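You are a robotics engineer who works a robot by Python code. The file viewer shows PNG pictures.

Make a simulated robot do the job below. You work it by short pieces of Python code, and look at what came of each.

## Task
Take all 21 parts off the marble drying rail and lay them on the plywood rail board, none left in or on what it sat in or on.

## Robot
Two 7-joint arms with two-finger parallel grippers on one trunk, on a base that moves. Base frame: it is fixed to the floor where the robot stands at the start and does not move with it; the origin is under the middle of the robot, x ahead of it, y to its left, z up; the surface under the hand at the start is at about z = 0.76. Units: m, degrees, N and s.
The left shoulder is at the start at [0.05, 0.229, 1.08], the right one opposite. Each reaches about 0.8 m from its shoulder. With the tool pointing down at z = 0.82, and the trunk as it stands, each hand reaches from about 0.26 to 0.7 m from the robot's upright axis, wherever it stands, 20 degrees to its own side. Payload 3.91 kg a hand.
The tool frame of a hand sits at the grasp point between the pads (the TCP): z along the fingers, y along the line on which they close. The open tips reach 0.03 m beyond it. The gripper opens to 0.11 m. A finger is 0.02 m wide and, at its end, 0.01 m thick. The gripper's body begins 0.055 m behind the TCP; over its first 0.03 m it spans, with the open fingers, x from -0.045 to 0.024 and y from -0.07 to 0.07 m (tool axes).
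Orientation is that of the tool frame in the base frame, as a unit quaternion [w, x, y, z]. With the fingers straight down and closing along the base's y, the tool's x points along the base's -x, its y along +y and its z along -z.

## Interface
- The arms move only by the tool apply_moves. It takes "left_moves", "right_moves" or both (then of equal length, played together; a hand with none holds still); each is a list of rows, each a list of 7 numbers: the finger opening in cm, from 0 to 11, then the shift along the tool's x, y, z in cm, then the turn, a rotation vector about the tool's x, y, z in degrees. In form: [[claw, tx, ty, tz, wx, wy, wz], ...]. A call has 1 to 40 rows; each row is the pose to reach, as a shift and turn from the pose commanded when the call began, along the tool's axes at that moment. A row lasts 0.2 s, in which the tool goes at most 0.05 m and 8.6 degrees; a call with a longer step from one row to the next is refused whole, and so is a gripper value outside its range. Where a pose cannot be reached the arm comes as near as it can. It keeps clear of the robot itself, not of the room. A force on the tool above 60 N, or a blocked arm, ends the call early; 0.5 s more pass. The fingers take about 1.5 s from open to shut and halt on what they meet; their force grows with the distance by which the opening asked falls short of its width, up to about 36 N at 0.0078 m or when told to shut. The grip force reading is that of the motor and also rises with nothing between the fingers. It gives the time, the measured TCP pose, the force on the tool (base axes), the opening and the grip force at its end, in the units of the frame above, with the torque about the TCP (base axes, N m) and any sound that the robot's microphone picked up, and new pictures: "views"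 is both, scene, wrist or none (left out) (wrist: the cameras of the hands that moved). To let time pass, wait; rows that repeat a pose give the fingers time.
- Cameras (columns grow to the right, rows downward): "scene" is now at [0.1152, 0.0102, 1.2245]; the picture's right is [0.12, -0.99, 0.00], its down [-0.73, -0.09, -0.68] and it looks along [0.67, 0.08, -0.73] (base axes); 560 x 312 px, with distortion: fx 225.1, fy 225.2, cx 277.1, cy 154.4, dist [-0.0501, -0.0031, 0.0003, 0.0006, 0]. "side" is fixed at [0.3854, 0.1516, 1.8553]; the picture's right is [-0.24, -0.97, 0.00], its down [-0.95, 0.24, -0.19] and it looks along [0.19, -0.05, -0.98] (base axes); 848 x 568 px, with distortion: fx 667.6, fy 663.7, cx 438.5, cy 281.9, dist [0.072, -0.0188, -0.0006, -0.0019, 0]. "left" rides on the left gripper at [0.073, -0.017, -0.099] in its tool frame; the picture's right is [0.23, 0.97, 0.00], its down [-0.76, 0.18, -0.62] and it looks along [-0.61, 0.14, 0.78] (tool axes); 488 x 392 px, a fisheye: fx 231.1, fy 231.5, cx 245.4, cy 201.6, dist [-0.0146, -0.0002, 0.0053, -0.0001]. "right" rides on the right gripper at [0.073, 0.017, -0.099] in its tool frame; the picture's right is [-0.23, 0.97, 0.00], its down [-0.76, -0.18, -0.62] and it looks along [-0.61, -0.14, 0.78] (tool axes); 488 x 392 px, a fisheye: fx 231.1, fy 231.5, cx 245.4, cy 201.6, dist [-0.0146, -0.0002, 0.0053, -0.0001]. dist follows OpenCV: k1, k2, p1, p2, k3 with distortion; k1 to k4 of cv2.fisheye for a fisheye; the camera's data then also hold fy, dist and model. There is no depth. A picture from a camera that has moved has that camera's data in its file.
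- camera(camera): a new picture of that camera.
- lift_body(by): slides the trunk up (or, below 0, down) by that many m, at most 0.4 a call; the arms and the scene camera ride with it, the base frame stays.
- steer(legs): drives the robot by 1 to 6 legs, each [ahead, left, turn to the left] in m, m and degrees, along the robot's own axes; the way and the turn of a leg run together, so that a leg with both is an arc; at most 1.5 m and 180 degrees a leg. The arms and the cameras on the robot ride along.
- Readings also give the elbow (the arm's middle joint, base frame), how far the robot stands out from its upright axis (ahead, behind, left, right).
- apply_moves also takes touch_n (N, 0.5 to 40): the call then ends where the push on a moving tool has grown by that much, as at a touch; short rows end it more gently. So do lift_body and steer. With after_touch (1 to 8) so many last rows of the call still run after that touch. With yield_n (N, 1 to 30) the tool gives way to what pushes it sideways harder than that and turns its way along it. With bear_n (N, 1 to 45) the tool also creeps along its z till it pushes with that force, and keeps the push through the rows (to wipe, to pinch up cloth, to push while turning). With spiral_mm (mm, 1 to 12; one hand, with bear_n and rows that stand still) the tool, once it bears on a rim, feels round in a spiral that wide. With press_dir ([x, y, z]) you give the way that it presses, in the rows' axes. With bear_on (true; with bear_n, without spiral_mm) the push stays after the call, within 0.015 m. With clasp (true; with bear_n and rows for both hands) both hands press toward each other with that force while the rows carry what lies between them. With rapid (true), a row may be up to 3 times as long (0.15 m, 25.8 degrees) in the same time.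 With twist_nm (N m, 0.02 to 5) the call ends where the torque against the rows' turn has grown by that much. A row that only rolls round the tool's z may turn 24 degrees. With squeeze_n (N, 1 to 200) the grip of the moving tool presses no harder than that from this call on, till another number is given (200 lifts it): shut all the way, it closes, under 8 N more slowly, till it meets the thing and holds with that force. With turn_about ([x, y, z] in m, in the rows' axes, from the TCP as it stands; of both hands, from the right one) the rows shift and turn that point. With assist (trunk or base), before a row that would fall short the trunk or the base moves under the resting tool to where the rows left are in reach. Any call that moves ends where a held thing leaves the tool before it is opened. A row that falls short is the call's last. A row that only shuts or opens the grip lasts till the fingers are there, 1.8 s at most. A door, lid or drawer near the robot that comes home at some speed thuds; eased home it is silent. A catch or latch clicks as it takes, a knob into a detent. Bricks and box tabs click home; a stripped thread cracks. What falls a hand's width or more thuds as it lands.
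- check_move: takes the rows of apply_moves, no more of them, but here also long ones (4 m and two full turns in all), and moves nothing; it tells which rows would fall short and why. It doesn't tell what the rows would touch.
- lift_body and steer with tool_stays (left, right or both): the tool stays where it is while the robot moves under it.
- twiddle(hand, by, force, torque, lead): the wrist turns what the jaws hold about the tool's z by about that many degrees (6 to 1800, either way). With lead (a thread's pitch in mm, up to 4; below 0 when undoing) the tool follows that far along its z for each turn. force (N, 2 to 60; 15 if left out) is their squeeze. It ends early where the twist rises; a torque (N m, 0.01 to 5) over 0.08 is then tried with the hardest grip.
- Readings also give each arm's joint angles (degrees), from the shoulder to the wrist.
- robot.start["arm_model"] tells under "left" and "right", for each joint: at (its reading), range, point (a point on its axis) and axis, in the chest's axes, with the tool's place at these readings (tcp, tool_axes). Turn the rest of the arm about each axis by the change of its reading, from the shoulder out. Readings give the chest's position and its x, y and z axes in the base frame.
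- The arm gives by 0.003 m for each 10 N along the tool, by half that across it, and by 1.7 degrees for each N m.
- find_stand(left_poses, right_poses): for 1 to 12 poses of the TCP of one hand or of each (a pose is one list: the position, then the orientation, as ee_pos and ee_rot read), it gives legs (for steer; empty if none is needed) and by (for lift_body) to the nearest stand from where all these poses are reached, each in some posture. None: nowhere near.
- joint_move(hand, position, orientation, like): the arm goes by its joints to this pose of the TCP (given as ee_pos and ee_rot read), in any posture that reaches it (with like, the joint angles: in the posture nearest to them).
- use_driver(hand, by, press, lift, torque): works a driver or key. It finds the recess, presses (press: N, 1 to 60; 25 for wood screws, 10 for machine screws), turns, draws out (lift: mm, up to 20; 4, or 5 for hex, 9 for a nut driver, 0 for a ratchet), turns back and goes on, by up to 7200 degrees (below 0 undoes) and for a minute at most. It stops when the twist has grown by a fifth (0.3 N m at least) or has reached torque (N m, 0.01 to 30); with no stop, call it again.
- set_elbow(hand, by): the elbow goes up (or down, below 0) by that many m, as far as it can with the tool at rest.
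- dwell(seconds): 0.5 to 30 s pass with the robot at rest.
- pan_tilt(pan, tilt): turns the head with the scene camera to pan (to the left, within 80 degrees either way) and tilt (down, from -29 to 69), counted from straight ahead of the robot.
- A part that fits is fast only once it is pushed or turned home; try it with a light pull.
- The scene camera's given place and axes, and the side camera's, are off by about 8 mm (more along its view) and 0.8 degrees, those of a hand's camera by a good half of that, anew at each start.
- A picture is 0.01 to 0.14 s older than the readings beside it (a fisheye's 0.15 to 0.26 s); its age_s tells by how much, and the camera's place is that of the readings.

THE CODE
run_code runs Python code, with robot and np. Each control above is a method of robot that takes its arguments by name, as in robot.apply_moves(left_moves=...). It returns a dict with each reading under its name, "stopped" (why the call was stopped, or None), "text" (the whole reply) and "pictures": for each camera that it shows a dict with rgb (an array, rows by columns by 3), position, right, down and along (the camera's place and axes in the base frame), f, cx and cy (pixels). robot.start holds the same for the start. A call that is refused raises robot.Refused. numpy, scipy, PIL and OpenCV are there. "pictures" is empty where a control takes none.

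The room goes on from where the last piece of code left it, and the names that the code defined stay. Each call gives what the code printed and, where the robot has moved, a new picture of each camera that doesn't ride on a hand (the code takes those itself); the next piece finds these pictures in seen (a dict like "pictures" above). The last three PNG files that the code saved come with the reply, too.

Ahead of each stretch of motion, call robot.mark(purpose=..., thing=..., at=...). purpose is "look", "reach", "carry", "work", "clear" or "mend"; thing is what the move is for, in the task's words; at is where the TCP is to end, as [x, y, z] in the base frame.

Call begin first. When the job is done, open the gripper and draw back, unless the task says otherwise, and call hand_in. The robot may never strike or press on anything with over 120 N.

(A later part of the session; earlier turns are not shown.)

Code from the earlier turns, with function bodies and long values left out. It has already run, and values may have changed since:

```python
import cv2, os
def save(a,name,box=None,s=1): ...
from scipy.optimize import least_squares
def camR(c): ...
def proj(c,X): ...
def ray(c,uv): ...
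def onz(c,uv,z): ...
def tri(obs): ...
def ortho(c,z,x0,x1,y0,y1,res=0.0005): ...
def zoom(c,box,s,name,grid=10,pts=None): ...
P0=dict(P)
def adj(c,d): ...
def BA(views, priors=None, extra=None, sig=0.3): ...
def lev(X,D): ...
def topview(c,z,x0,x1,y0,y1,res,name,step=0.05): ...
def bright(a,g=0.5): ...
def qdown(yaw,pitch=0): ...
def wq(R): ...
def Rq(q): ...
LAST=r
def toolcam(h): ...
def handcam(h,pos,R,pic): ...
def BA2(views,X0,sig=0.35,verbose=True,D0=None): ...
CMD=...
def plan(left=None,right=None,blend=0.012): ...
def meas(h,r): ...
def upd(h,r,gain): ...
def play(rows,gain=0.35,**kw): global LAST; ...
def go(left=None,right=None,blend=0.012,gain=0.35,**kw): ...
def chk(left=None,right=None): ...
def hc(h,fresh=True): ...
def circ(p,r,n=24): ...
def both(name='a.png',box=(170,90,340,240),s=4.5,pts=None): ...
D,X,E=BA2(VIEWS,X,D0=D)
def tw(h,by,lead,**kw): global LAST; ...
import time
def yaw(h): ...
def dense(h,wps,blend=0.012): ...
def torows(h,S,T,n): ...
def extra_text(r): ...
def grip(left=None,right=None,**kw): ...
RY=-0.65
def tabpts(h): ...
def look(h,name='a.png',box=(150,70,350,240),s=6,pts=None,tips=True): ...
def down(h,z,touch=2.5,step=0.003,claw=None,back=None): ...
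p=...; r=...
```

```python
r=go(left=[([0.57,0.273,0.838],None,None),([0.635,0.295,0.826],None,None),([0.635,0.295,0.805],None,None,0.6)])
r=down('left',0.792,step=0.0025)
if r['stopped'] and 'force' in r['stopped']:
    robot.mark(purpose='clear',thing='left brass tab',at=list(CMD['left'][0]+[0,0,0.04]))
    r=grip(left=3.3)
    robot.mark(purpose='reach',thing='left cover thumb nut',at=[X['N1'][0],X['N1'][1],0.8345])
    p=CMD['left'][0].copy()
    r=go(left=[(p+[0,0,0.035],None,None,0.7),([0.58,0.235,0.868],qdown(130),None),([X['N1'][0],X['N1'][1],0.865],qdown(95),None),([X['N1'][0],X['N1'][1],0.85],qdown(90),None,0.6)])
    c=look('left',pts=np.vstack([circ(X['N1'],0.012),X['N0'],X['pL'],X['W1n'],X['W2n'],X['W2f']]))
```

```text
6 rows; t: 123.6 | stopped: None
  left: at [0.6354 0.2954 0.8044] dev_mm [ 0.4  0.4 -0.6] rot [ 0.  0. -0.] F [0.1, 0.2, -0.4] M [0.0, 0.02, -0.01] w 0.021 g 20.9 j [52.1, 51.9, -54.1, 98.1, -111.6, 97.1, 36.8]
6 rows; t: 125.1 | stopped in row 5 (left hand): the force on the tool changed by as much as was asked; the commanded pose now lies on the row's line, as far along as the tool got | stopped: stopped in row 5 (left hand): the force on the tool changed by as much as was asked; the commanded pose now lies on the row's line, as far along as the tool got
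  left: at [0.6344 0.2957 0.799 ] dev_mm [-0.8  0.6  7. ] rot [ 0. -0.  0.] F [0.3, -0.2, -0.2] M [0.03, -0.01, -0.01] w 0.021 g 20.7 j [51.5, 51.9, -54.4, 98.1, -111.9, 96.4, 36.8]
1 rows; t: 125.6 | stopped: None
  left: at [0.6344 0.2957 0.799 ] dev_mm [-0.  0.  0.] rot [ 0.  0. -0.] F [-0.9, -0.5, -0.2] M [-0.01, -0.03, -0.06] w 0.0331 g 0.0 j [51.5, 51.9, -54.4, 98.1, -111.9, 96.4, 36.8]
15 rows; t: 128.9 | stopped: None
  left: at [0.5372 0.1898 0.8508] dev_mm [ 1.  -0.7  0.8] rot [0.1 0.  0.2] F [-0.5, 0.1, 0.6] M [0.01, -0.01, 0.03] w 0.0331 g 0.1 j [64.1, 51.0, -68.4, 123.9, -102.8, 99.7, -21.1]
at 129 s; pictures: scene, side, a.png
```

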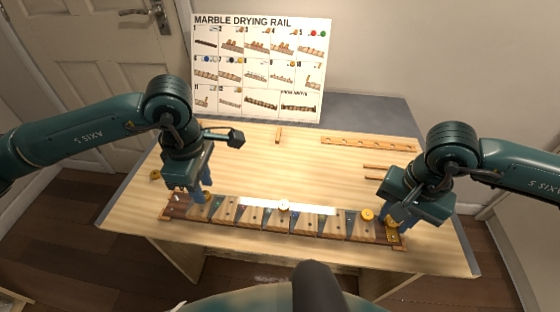

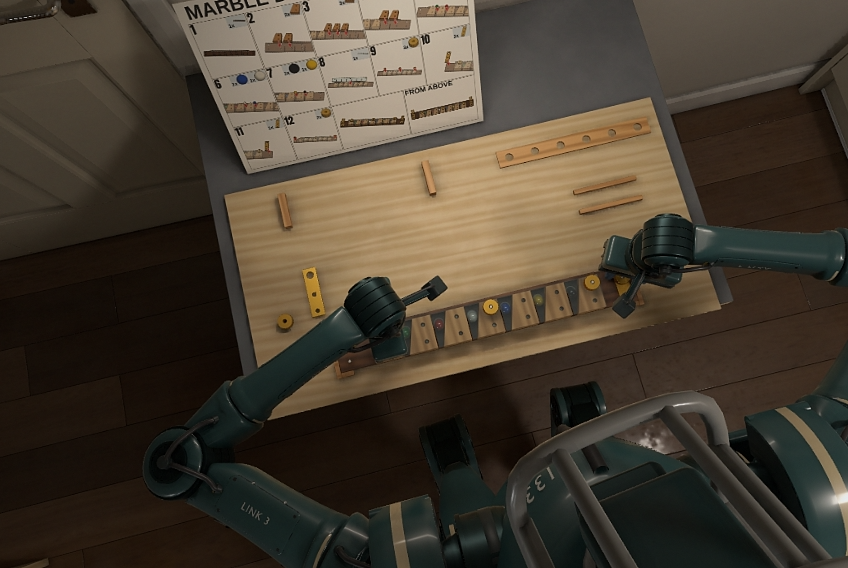

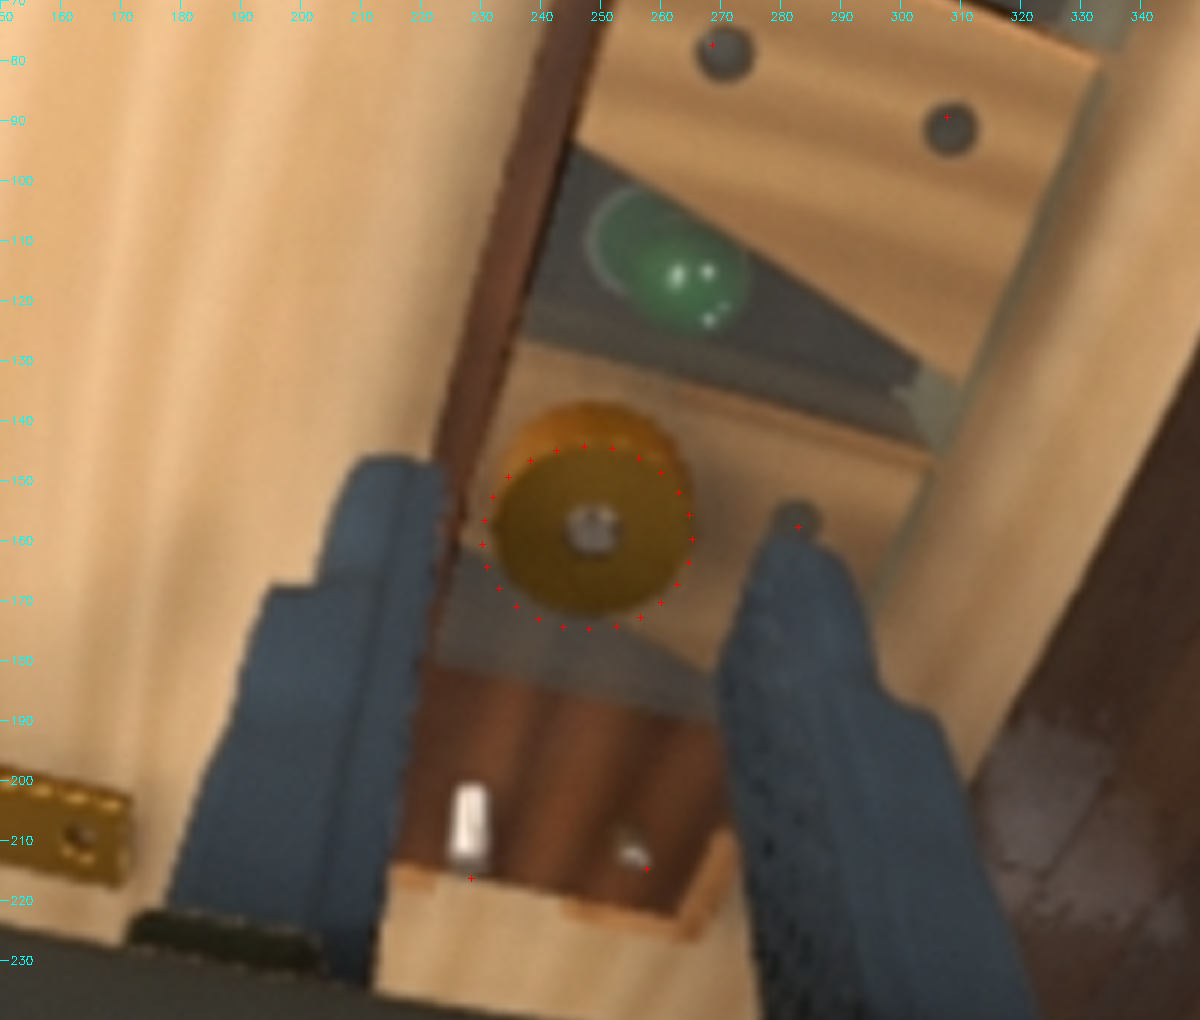

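```python
def hc(h,wait=0.35):
    time.sleep(wait)
    pic=robot.camera(camera=h)['pictures'][h]
    return handcam(h,CMD[h][0],CMD[h][1],pic)
c=look('left',box=(190,0,380,240),s=6,pts=np.vstack([circ(X['N1'],0.012),X['N0'],X['pL'],X['W1n'],X['W2n'],X['W2f'],X['W3n'],X['W3f']]))
P6=hc('left')
```

```text
at 129 s; pictures: a.png
```

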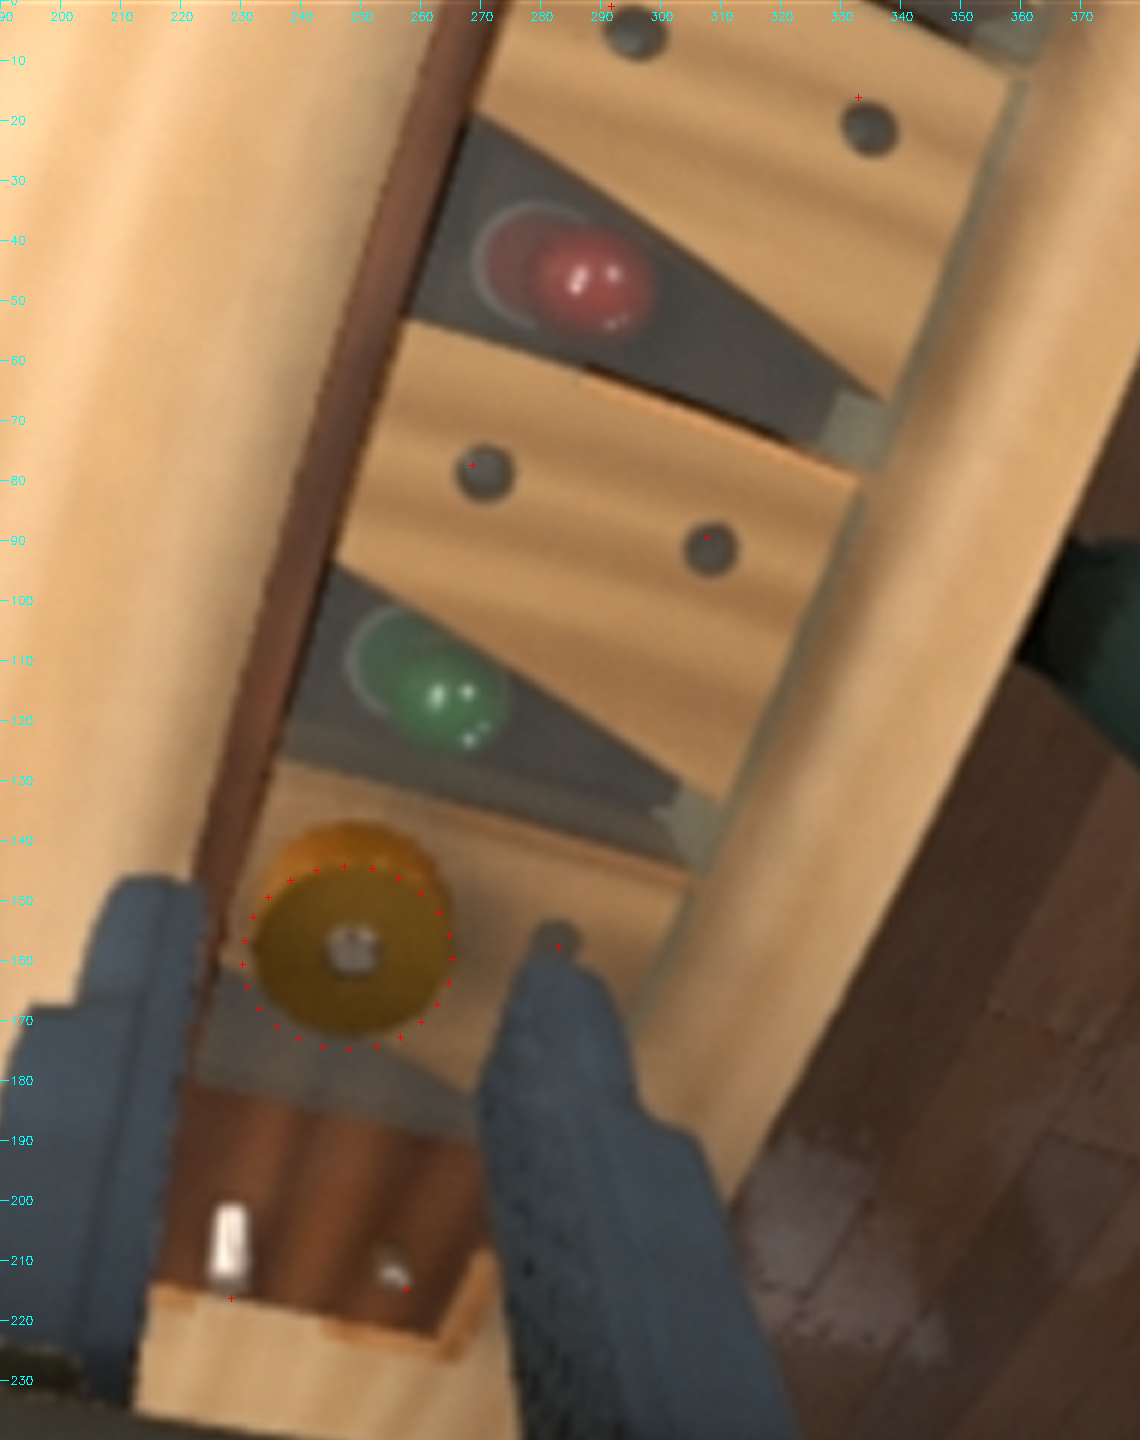

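```python
def pnp(c,obs,pts=None):
    Xs=np.array([X[k] if isinstance(k,str) else k for k in obs]);uv=np.array(list(obs.values()))
    s=least_squares(lambda d:np.r_[(proj(adj(c,d),Xs)-uv).ravel()/0.3,d[:3]/0.005,d[3:]/np.radians(0.4)],np.zeros(6),x_scale=0.001)
    c2=adj(c,s.x);print('pnp shift mm',np.round((c2['position']-c['position'])*1000,1),'rot',np.round(np.degrees(s.x[3:]),2),'res',np.round(np.abs(proj(c2,Xs)-uv).max(),2));return c2
L6=pnp(adj(P6,D['left']),{'W3f':(295.8,5.5),'W3n':(335,21.5),'W2f':(270.9,78.8),'W2n':(308.5,91.5),'N1':(248.9,158.3),'N0':(228.4,213.2),'pL':(255.8,212.5)})
r=go(left=[([X['N1'][0],X['N1'][1],0.8345],qdown(90),None,0.4)])
robot.mark(purpose='work',thing='left cover thumb nut',at=[X['N1'][0],X['N1'][1],0.842])
r=tw('left',-1800,-0.9)
c=look('left')
```

```text
pnp shift mm [ 2.9 -1.   5. ] rot [ 0.12 -0.85  1.1 ] res 0.53
2 rows; t: 129.8 | stopped: None
  left: at [0.5361 0.1902 0.8337] dev_mm [-0.1 -0.3 -0.8] rot [ 0.1  0.2 -0.2] F [0.5, -0.5, -0.3] M [-0.02, -0.02, -0.01] w 0.0331 g 0.1 j [62.3, 51.2, -69.6, 123.4, -105.1, 97.9, -22.2]
t: 201.5 | fingers rolled: -1080.0 | strokes: 7 | stopped: None
  left: at [0.5369 0.1907 0.8365] dev_mm [0.7 0.3 2.3] rot [  0.1   1.1 179.9] F [-0.5, -0.4, -0.4] M [0.01, 0.04, 0.02] w 0.0361 g 0.1 j [46.0, 45.4, -49.6, 123.8, -111.9, 109.7, 153.4]
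at 202 s; pictures: scene, side, a.png
```

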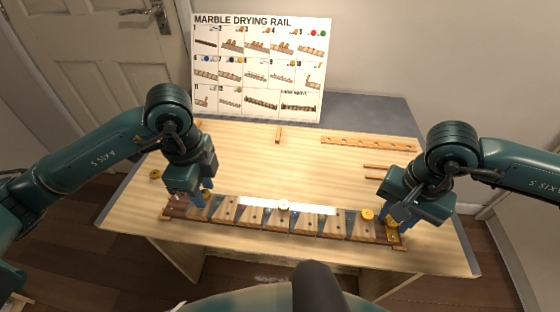

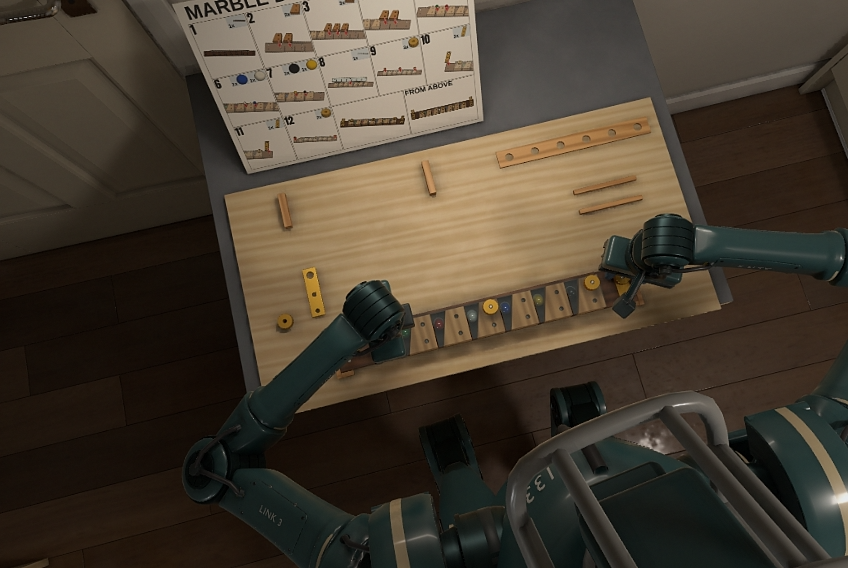

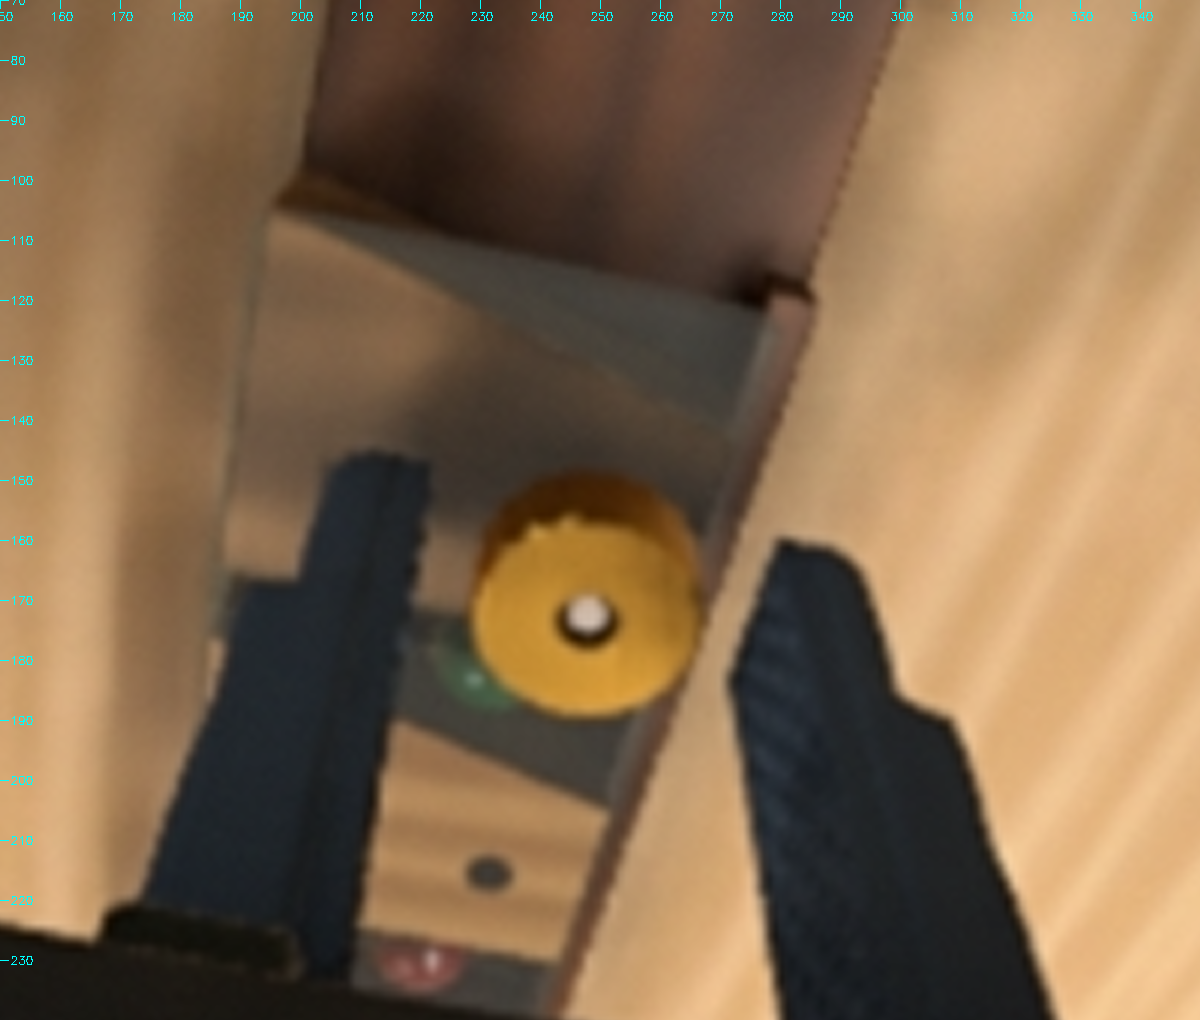

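```python
print(LAST['left_ee_rot'],CMD['left'][1].apply([0,0,1]))
r=tw('left',-1080,-0.9)
print(LAST['left_ee_rot'],CMD['left'][1].apply([0,0,1]),yaw('left'))
c=look('left')
```

```text
[0.005, 0.708, 0.706, -0.005] [ 0.0001 -0.0132 -0.9999]
t: 268.5 | fingers rolled: -900.0 | strokes: 6 | stopped: it has come off its thread and is still held | stopped: it has come off its thread and is still held
  left: at [0.5348 0.1907 0.845 ] dev_mm [-2.1  0.   8.5] rot [-0.1 -0.2  0.8] F [-0.2, 0.8, -0.4] M [0.01, -0.01, 0.0] w 0.0232 g 13.2 j [52.4, 48.4, -55.8, 124.3, -107.8, 105.6, 156.6]
[0.006, 0.703, 0.711, -0.004] [ 0.0033 -0.0156 -0.9999] -89.37502112345803
at 268 s; pictures: scene, side, a.png
```

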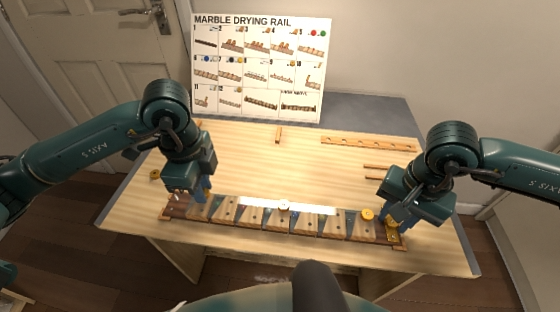

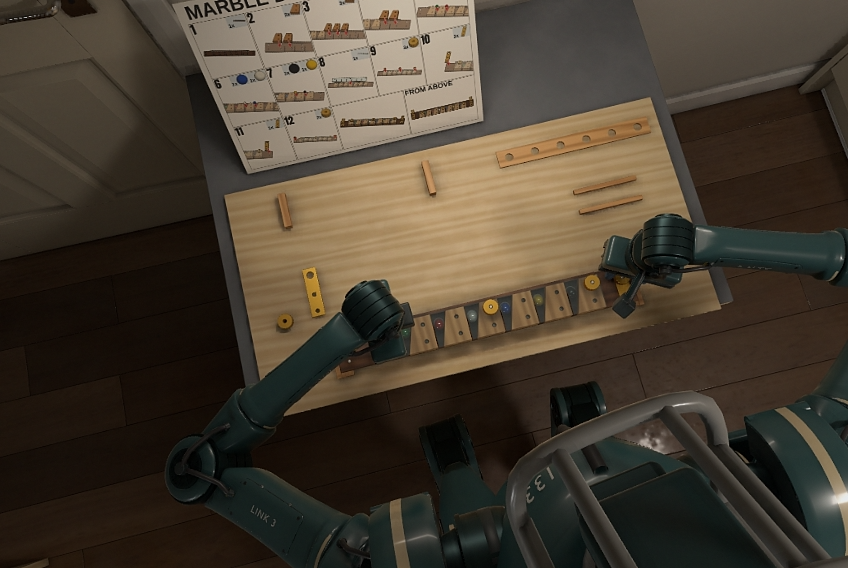

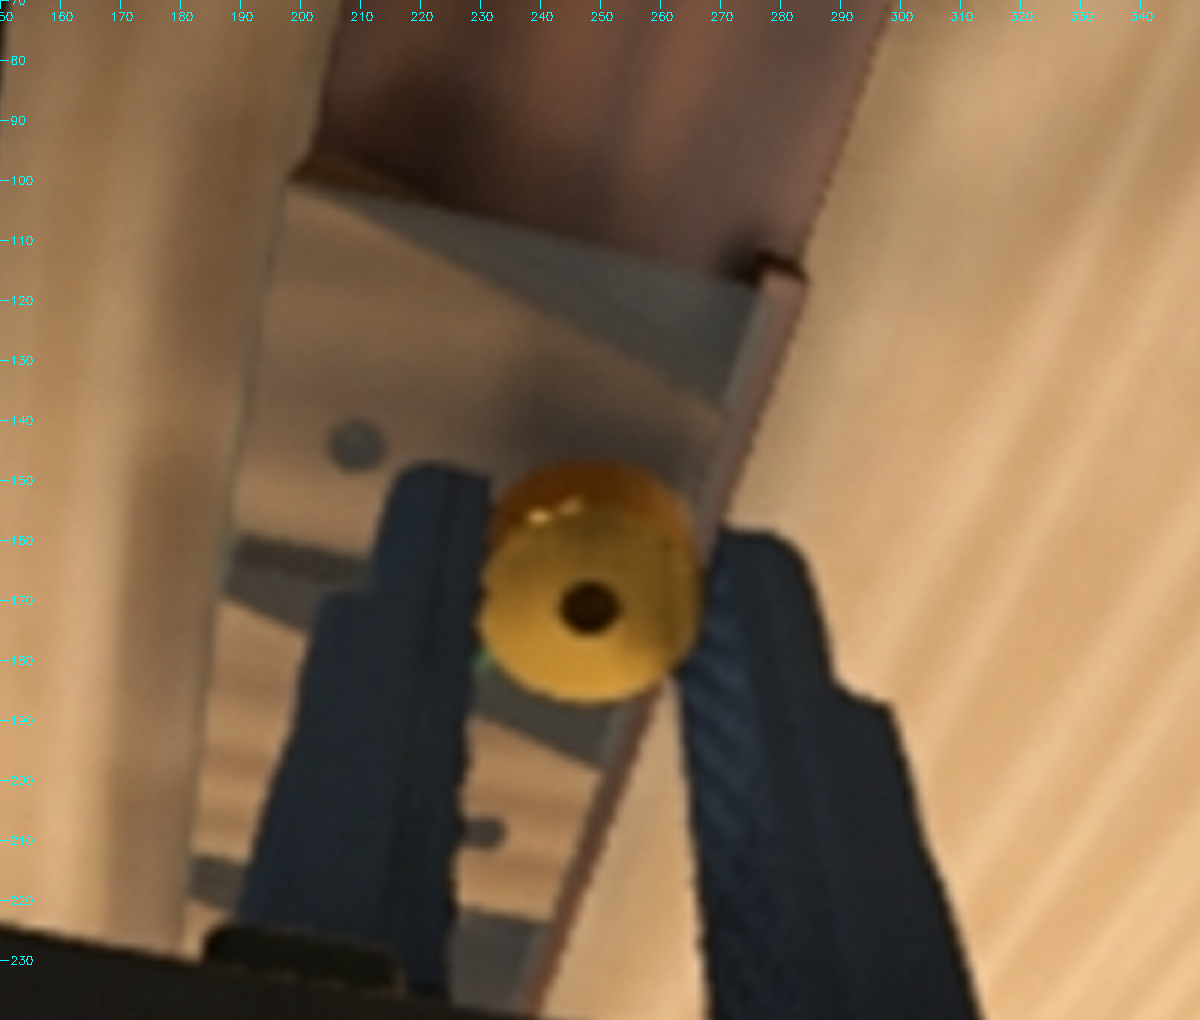

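```python
def setdown(h,thing,zlo,opening,step=0.0025):
    r=down(h,zlo,step=step)
    assert r['stopped'] and 'force' in r['stopped'], 'no touch'
    robot.mark(purpose='clear',thing=thing,at=[float(v) for v in CMD[h][0]+[0,0,0.04]])
    return grip(**{h:opening})
robot.mark(purpose='carry',thing='left cover thumb nut',at=[0.645,0.35,0.802])
CMD['left'][2]=0;p=CMD['left'][0].copy()
r=go(left=[(p+[0,0,0.025],None,0,0.45),([0.645,0.35,0.845],qdown(185),None),([0.645,0.35,0.809],qdown(175),None,0.6)],squeeze_n=15)
setdown('left','left cover thumb nut',0.795,3.4)
p=CMD['left'][0].copy()
r=go(left=[(p+[0,0,0.04],None,None,0.7),([0.60,0.29,0.88],qdown(120),None)])
robot.mark(purpose='work',thing='right end thumb nut',at=[X['N4'][0],X['N4'][1],0.823])
r=tw('right',-1800,-0.9)
c=look('right')
```

```text
16 rows; t: 272.1 | stopped: None
  left: at [0.6459 0.3511 0.8081] dev_mm [ 0.9  1.1 -0.9] rot [-0.1 -0.1  0.3] F [0.2, 0.0, -1.0] M [0.0, -0.03, 0.02] w 0.0232 g 13.8 j [60.9, 59.2, -65.1, 92.8, -104.4, 90.0, 25.7]
6 rows; t: 273.6 | stopped in row 5 (left hand): the force on the tool changed by as much as was asked; the commanded pose now lies on the row's line, as far along as the tool got | stopped: stopped in row 5 (left hand): the force on the tool changed by as much as was asked; the commanded pose now lies on the row's line, as far along as the tool got
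  left: at [0.6453 0.3504 0.8017] dev_mm [-0.1  0.   6.7] rot [-0.  -0.1  0.3] F [-1.1, -1.3, 0.9] M [0.03, 0.0, -0.01] w 0.0232 g 13.5 j [60.4, 59.0, -65.3, 92.5, -104.7, 89.3, 25.6]
1 rows; t: 274.1 | stopped: None
  left: at [0.6452 0.3504 0.8017] dev_mm [-0.1 -0.  -0. ] rot [-0.  0.  0.] F [-0.1, 1.3, 0.6] M [-0.01, 0.02, -0.02] w 0.034 g 0.0 j [60.4, 59.0, -65.3, 92.5, -104.7, 89.3, 25.6]
11 rows; t: 276.6 | stopped: None
  left: at [0.6007 0.2908 0.8805] dev_mm [0.7 0.8 0.5] rot [ 0.2 -0.1 -0. ] F [0.1, -0.3, 0.5] M [0.01, 0.0, 0.0] w 0.034 g 0.0 j [67.5, 60.1, -63.6, 109.4, -98.6, 99.8, -14.1]
t: 350.7 | fingers rolled: -791.0 | strokes: 6 | stopped: None
  right: at [ 0.53   -0.1965  0.8185] dev_mm [-1.4  5.5  3.7] rot [ 0.   0.1 69.9] F [0.7, -0.8, 0.4] M [-0.02, -0.02, -0.04] w 0.0581 g 0.1 j [64.6, 54.1, -75.7, 124.4, -105.7, 92.7, -151.8]
at 351 s; pictures: scene, side, a.png
```

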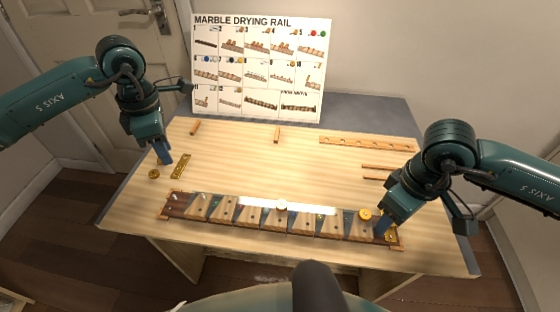

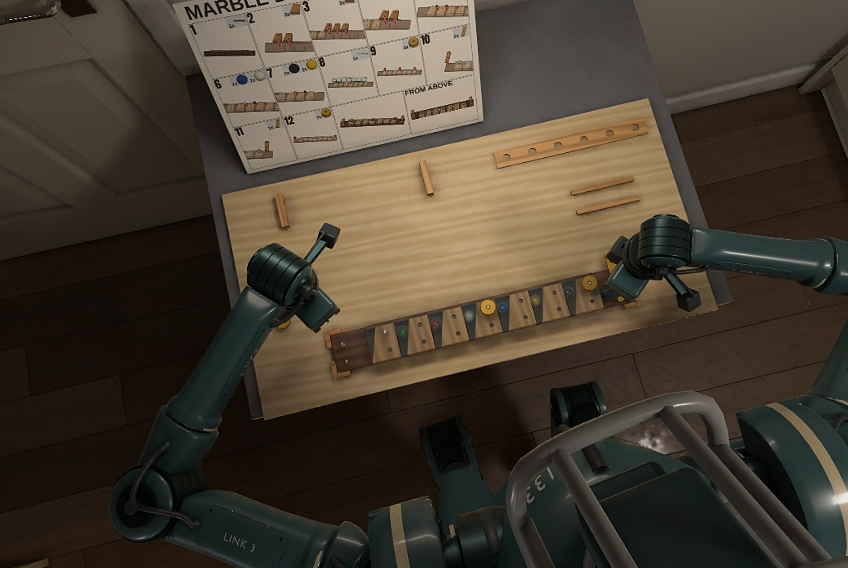

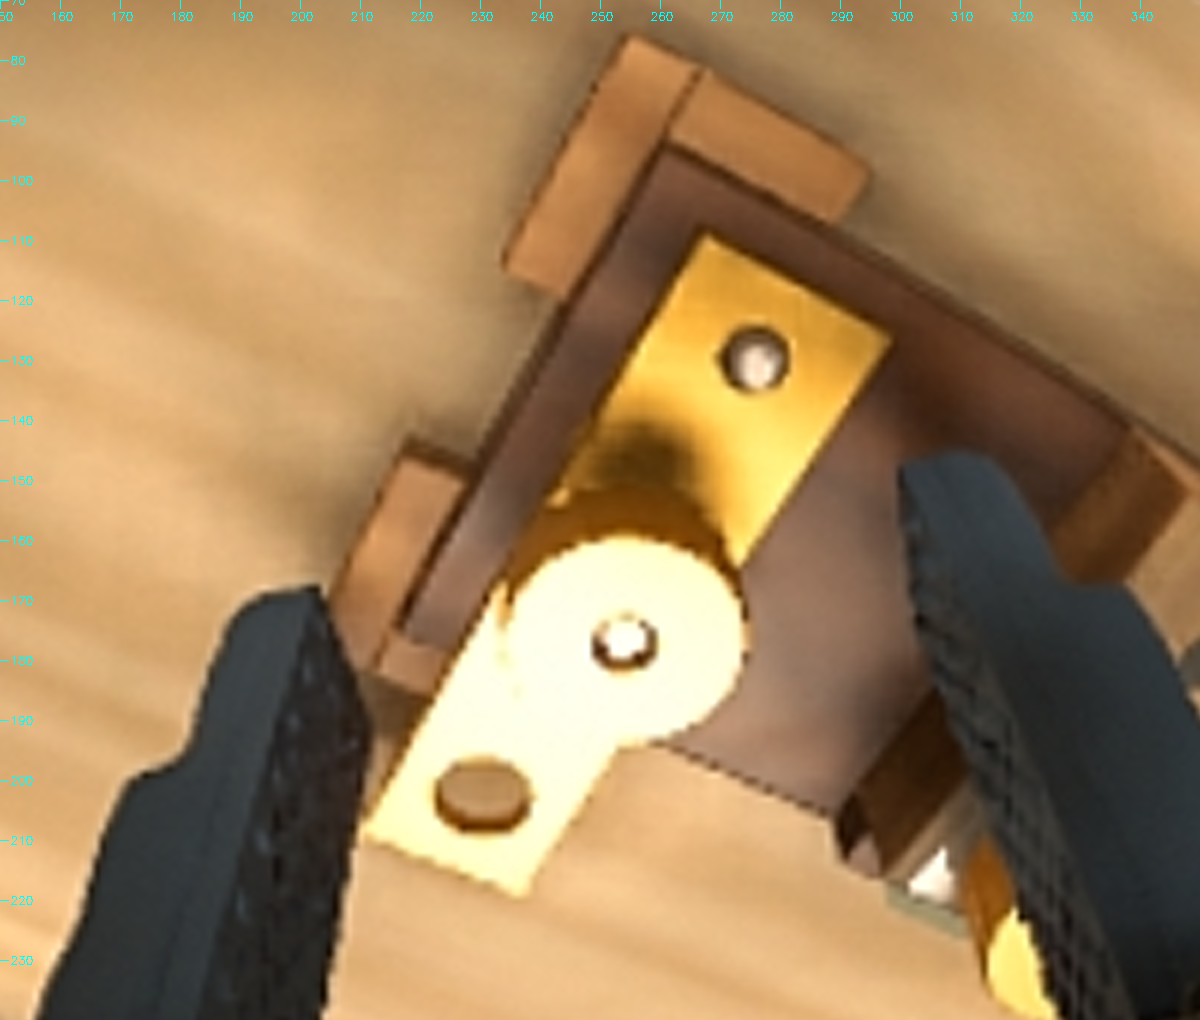

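```python
print(LAST['text'])
S1=robot.camera(camera='side')['pictures']['side']
def gray(a): return cv2.cvtColor(a,cv2.COLOR_RGB2GRAY).astype(np.float32)
def track(A,B,uv,h=6,search=8):
    u,v=uv;s=4
    def patch(I,r):
        M=np.array([[s,0,-(u-r)*s],[0,s,-(v-r)*s]],float);return cv2.warpAffine(I,M,(2*r*s+1,2*r*s+1),flags=cv2.INTER_CUBIC)
    T=patch(A,h);W=patch(B,h+search);m=cv2.matchTemplate(W,T,cv2.TM_CCOEFF_NORMED);_,mx,_,(j,i)=cv2.minMaxLoc(m)
    if 0<i<m.shape[0]-1 and 0<j<m.shape[1]-1:
        dj=(m[i,j-1]-m[i,j+1])/(2*(m[i,j-1]-2*m[i,j]+m[i,j+1]));di=(m[i-1,j]-m[i+1,j])/(2*(m[i-1,j]-2*m[i,j]+m[i+1,j]))
    else: di=dj=0
    return np.array([u+(j+dj)/s-search,v+(i+di)/s-search]),mx
XS={k:v.copy() for k,v in X.items()}
def shift(S,keys,verbose=True):
    sd=adj(P0['side'],D['side']);A=gray(P0['side']['rgb']);B=gray(S['rgb']);a=[];b=[]
    for k in keys:
        uv=proj(sd,XS[k])[0];uv2,q=track(A,B,uv)
        p=onz(sd,uv2,XS[k][2])[0]
        if verbose: print(k,round(q,2),np.round((p-XS[k])[:2]*1000,1))
        if q>0.85: a.append(XS[k][:2]);b.append(p[:2])
    a=np.array(a);b=np.array(b);ca,cb=a.mean(0),b.mean(0);a0=a-ca;b0=b-cb
    th=np.arctan2((a0[:,0]*b0[:,1]-a0[:,1]*b0[:,0]).sum(),(a0*b0).sum());Rm=np.array([[np.cos(th),-np.sin(th)],[np.sin(th),np.cos(th)]])
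    print('n',len(a),'turn',np.degrees(th),'shift',(cb-ca)*1000,'res',np.abs(a0@Rm.T-b0).max()*1000)
    return th,lambda p:np.r_[Rm@(np.array(p)[:2]-ca)+cb,p[2]]
th,T1=shift(S1,['W1n','W2n','W2f','W3n','W3f','W4n','N2','W5n','W5f','W6n','W6f','W7n','N3'])
th2,T2=shift(S1,['M1','M2','M3','M4','M5','M6','rLn','rLf','rMn','rMf','cFL','sNl','sFl'])
zoom(S1,(320,240,660,390),4.6,'a.png')
c=look('right','b.png',box=(150,60,420,270),s=5,pts=np.array([T1(XS[k]) for k in('N4','pR','hR','N3','W7n')]))
```

```text
t: 350.7
left_ee_pos: [0.6007, 0.29, 0.8804]
left_ee_rot: [-0.002, 0.867, -0.499, 0.001]
left_contact_force: [0.1, 0.6, 0.4]
left_mean force: [0.04, 0.02, -0.13]
left_moment: [0.0, -0.02, -0.01]
left_gripper_width: 0.034
left_grip_force: 0.1
left_joint angles: [67.4, 60.1, -63.6, 109.5, -98.6, 99.7, -13.9]
left_elbow: [0.3816, 0.4885, 1.0237]
right_ee_pos: [0.5309, -0.197, 0.8189]
right_ee_rot: [-0.001, -0.342, 0.94, 0.001]
right_contact_force: [0.7, -0.8, 0.4]
right_mean force: [0.02, 0.04, 0.0]
right_moment: [-0.02, -0.02, -0.04]
right_gripper_width: 0.0581
right_grip_force: 0.1
right_joint angles: [64.6, 54.1, -75.7, 124.4, -105.7, 92.7, -151.8]
right_elbow: [0.402, -0.4683, 0.9978]
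trunk travel left (down, up): [-0.3, 0.203]
robot x, y, heading: [0.1718, 0.0012, 0.1]
stands out: [0.507, 0.295, 0.559, 0.532]
chest position: [0.171, -0.0009, 1.0798]
chest axes: [[1.0, 0.0013, 0.0], [-0.0013, 1.0, 0.0], [0.0, 0.0, 1.0]]
head pan, tilt: [6.7, 47.3]
fingers rolled: -791.0
strokes: 6
W1n 0.83 [0.7 4.7]
W2n 0.96 [0.6 4.8]
W2f 0.97 [0.8 4.7]
W3n 0.98 [0.6 4.7]
W3f 0.97 [0.5 4.6]
W4n 0.95 [0.3 4.7]
N2 0.94 [0.4 4.7]
W5n 0.98 [0.1 4.7]
W5f 0.95 [-0.   4.7]
W6n 0.98 [-0.   4.7]
W6f 0.98 [-0.1  4.6]
W7n 0.69 [-0.3  5.1]
N3 0.87 [-0.2  4.8]
n 11 turn -0.2060890605478075 shift [0.2659 4.707 ] res 0.1340312298009072
M1 0.92 [0.2 4.4]
M2 0.9 [0.1 4.5]
M3 0.93 [0.1 4.3]
M4 0.95 [-0.1  4.5]
M5 0.91 [-0.4  4.2]
M6 0.96 [-0.5  4.6]
rLn 0.97 [1.4 4.4]
rLf 0.94 [1.1 4.5]
rMn 0.97 [0.6 4.4]
rMf 0.92 [-0.1  4.1]
cFL 0.99 [1.7 4.1]
sNl 0.97 [-0.2  4.9]
sFl 0.97 [0.  4.9]
n 13 turn -0.16143867817042534 shift [0.3105 4.4651] res 0.631914126142677
at 351 s; pictures: a.png, b.png
```

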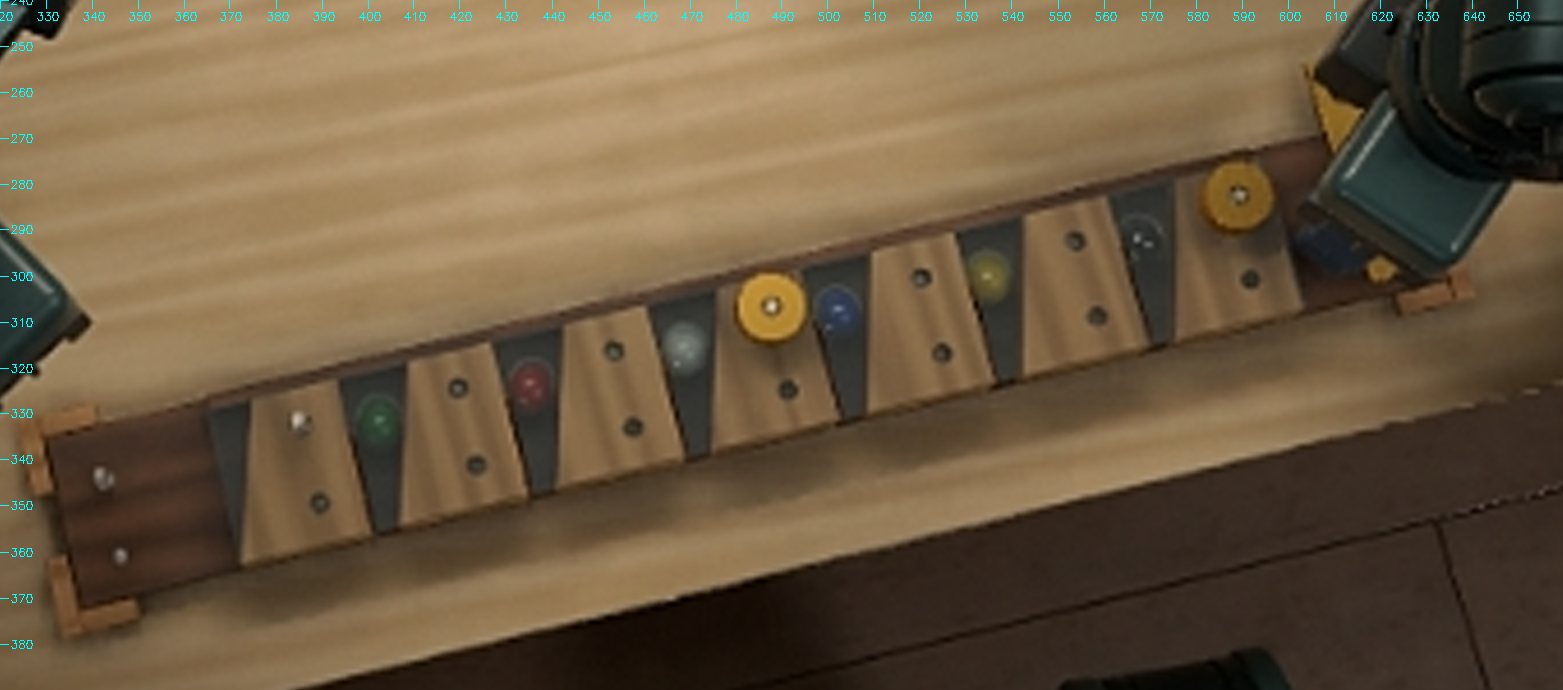

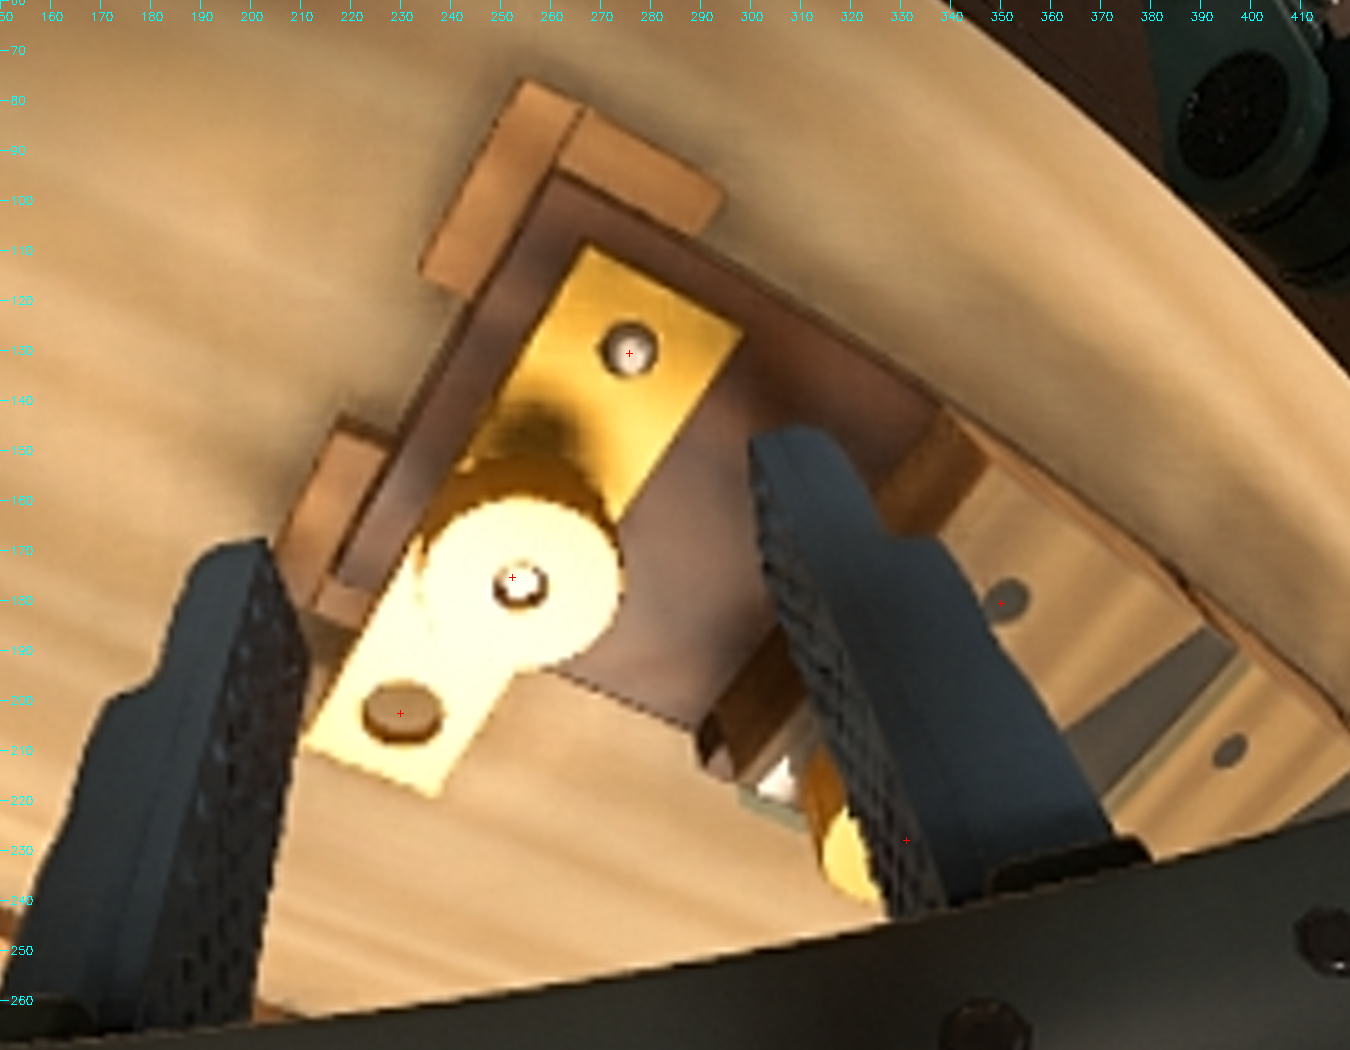

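```python
for k in X: X[k]=(T2 if k[0] in 'Mrcs' else T1)(XS[k])
RY=-0.85
R7=adj(hc('right'),D['right'])
R7p=pnp(R7,{'pR':(275.9,130.3),'hR':(230.3,202.3),'W7n':(351.3,180),'W6n':(396,210)})
for z in(0.7945,0.7955,0.7965): print(z,onz(R7p,(253.9,177.3),z)[0],onz(R7,(253.9,177.3),z)[0])
print('stud',X['N4'],'tool',CMD['right'][0],CMD['right'][1].apply([0,0,1]),yaw('right'))
tc=adj(toolcam('right'),D['right']);print(proj(tc,[[0,0,z] for z in(0.021,0.022,0.023,0.024)]))
tc=adj(toolcam('left'),D['left']);print(proj(tc,[[0,0,z] for z in(0.021,0.022,0.023,0.024)]))
rows=[[3.2,0,0,0,0,0,0]]+[[3.2,0,0,0,0,0,23.5*(i+1)] for i in range(12)]
print(robot.check_move(right_moves=rows)['text'])
```

```text
pnp shift mm [-0.1  0.2 -0.7] rot [ 0.15  0.18 -0.19] res 0.28
0.7945 [ 0.5314 -0.1959  0.7945] [ 0.5312 -0.1958  0.7945]
0.7955 [ 0.5308 -0.1962  0.7955] [ 0.5307 -0.1961  0.7955]
0.7965 [ 0.5303 -0.1965  0.7965] [ 0.5301 -0.1964  0.7965]
stud [ 0.531  -0.1968  0.7934] tool [ 0.53   -0.1965  0.8185] [-0.0028  0.0007 -1.    ] 39.9761414832152
[[253.9172 177.9076]
 [253.8616 177.0036]
 [253.8065 176.1108]
 [253.7521 175.2292]]
[[247.5496 172.5206]
 [247.5406 171.679 ]
 [247.5318 170.8472]
 [247.523  170.0252]]
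every row is in reach
at 351 s; pictures: scene, side
```

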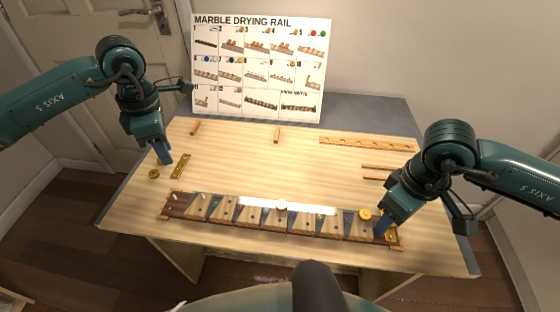

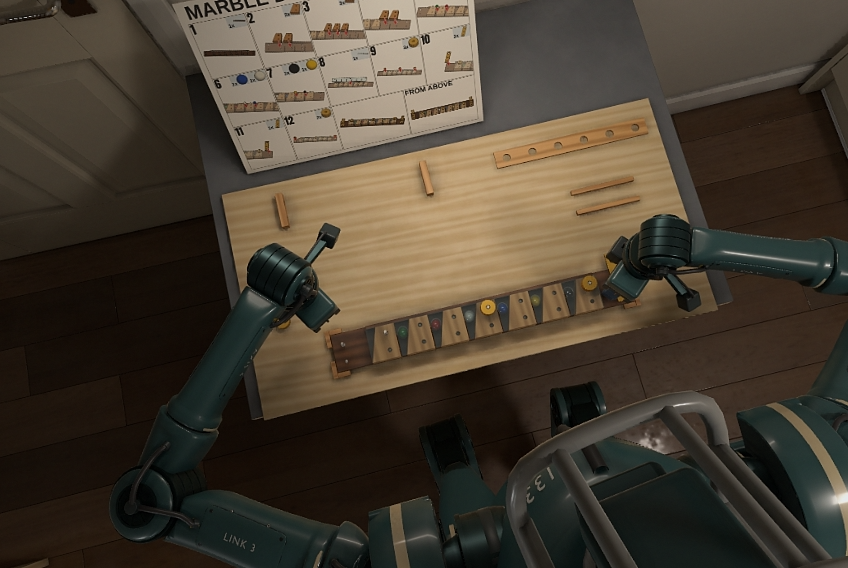

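```python
def roll(h,deg,claw,**kw):
    n=int(np.ceil(abs(deg)/23.5))
    return play({h:[[claw,0,0,0,0,0,deg*(i+1)/n] for i in range(n)]},gain=0.3,**kw)
robot.mark(purpose='work',thing='right end thumb nut',at=[0.5305,-0.1965,0.823])
r=grip(right=3.2)
r=roll('right',270,3.2)
r=grip(right=0,squeeze_n=12)
r=roll('right',-270,0,twist_nm=0.3)
c=look('right',pts=[X[k] for k in('N4','pR','hR','N3','W7n')])
```

```text
1 rows; t: 351.5 | stopped: None
  right: at [ 0.53   -0.1965  0.8185] dev_mm [0. 0. 0.] rot [-0. -0. -0.] F [0.9, 0.7, -0.4] M [-0.02, 0.03, 0.01] w 0.0323 g 0.0 j [64.6, 54.1, -75.7, 124.4, -105.7, 92.7, -151.8]
12 rows; t: 354.4 | stopped: None
  right: at [ 0.5313 -0.1969  0.8192] dev_mm [ 1.2 -0.3  0.7] rot [ 0.1 -0.3  0.1] F [0.0, 0.7, -0.4] M [0.03, -0.01, -0.01] w 0.0323 g 0.0 j [51.1, 50.8, -59.9, 124.5, -110.6, 101.4, 115.3]
1 rows; t: 355.3 | stopped: None
  right: at [ 0.5308 -0.1971  0.8189] dev_mm [ 0.4 -0.4  0.2] rot [-0.   0.3 -0. ] F [-0.3, -0.3, -0.3] M [0.05, 0.0, 0.0] w 0.0246 g 10.2 j [51.1, 50.6, -59.9, 124.2, -110.4, 101.6, 115.1]
12 rows; t: 358.1 | stopped: None
  right: at [ 0.5306 -0.1969  0.8192] dev_mm [ 0.1 -0.1  0.4] rot [0.2 0.  0.3] F [0.1, 0.1, -1.1] M [0.01, -0.02, -0.02] w 0.0246 g 10.2 j [68.6, 54.7, -79.9, 124.5, -104.0, 90.6, -151.5]
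at 358 s; pictures: scene, side, a.png
```

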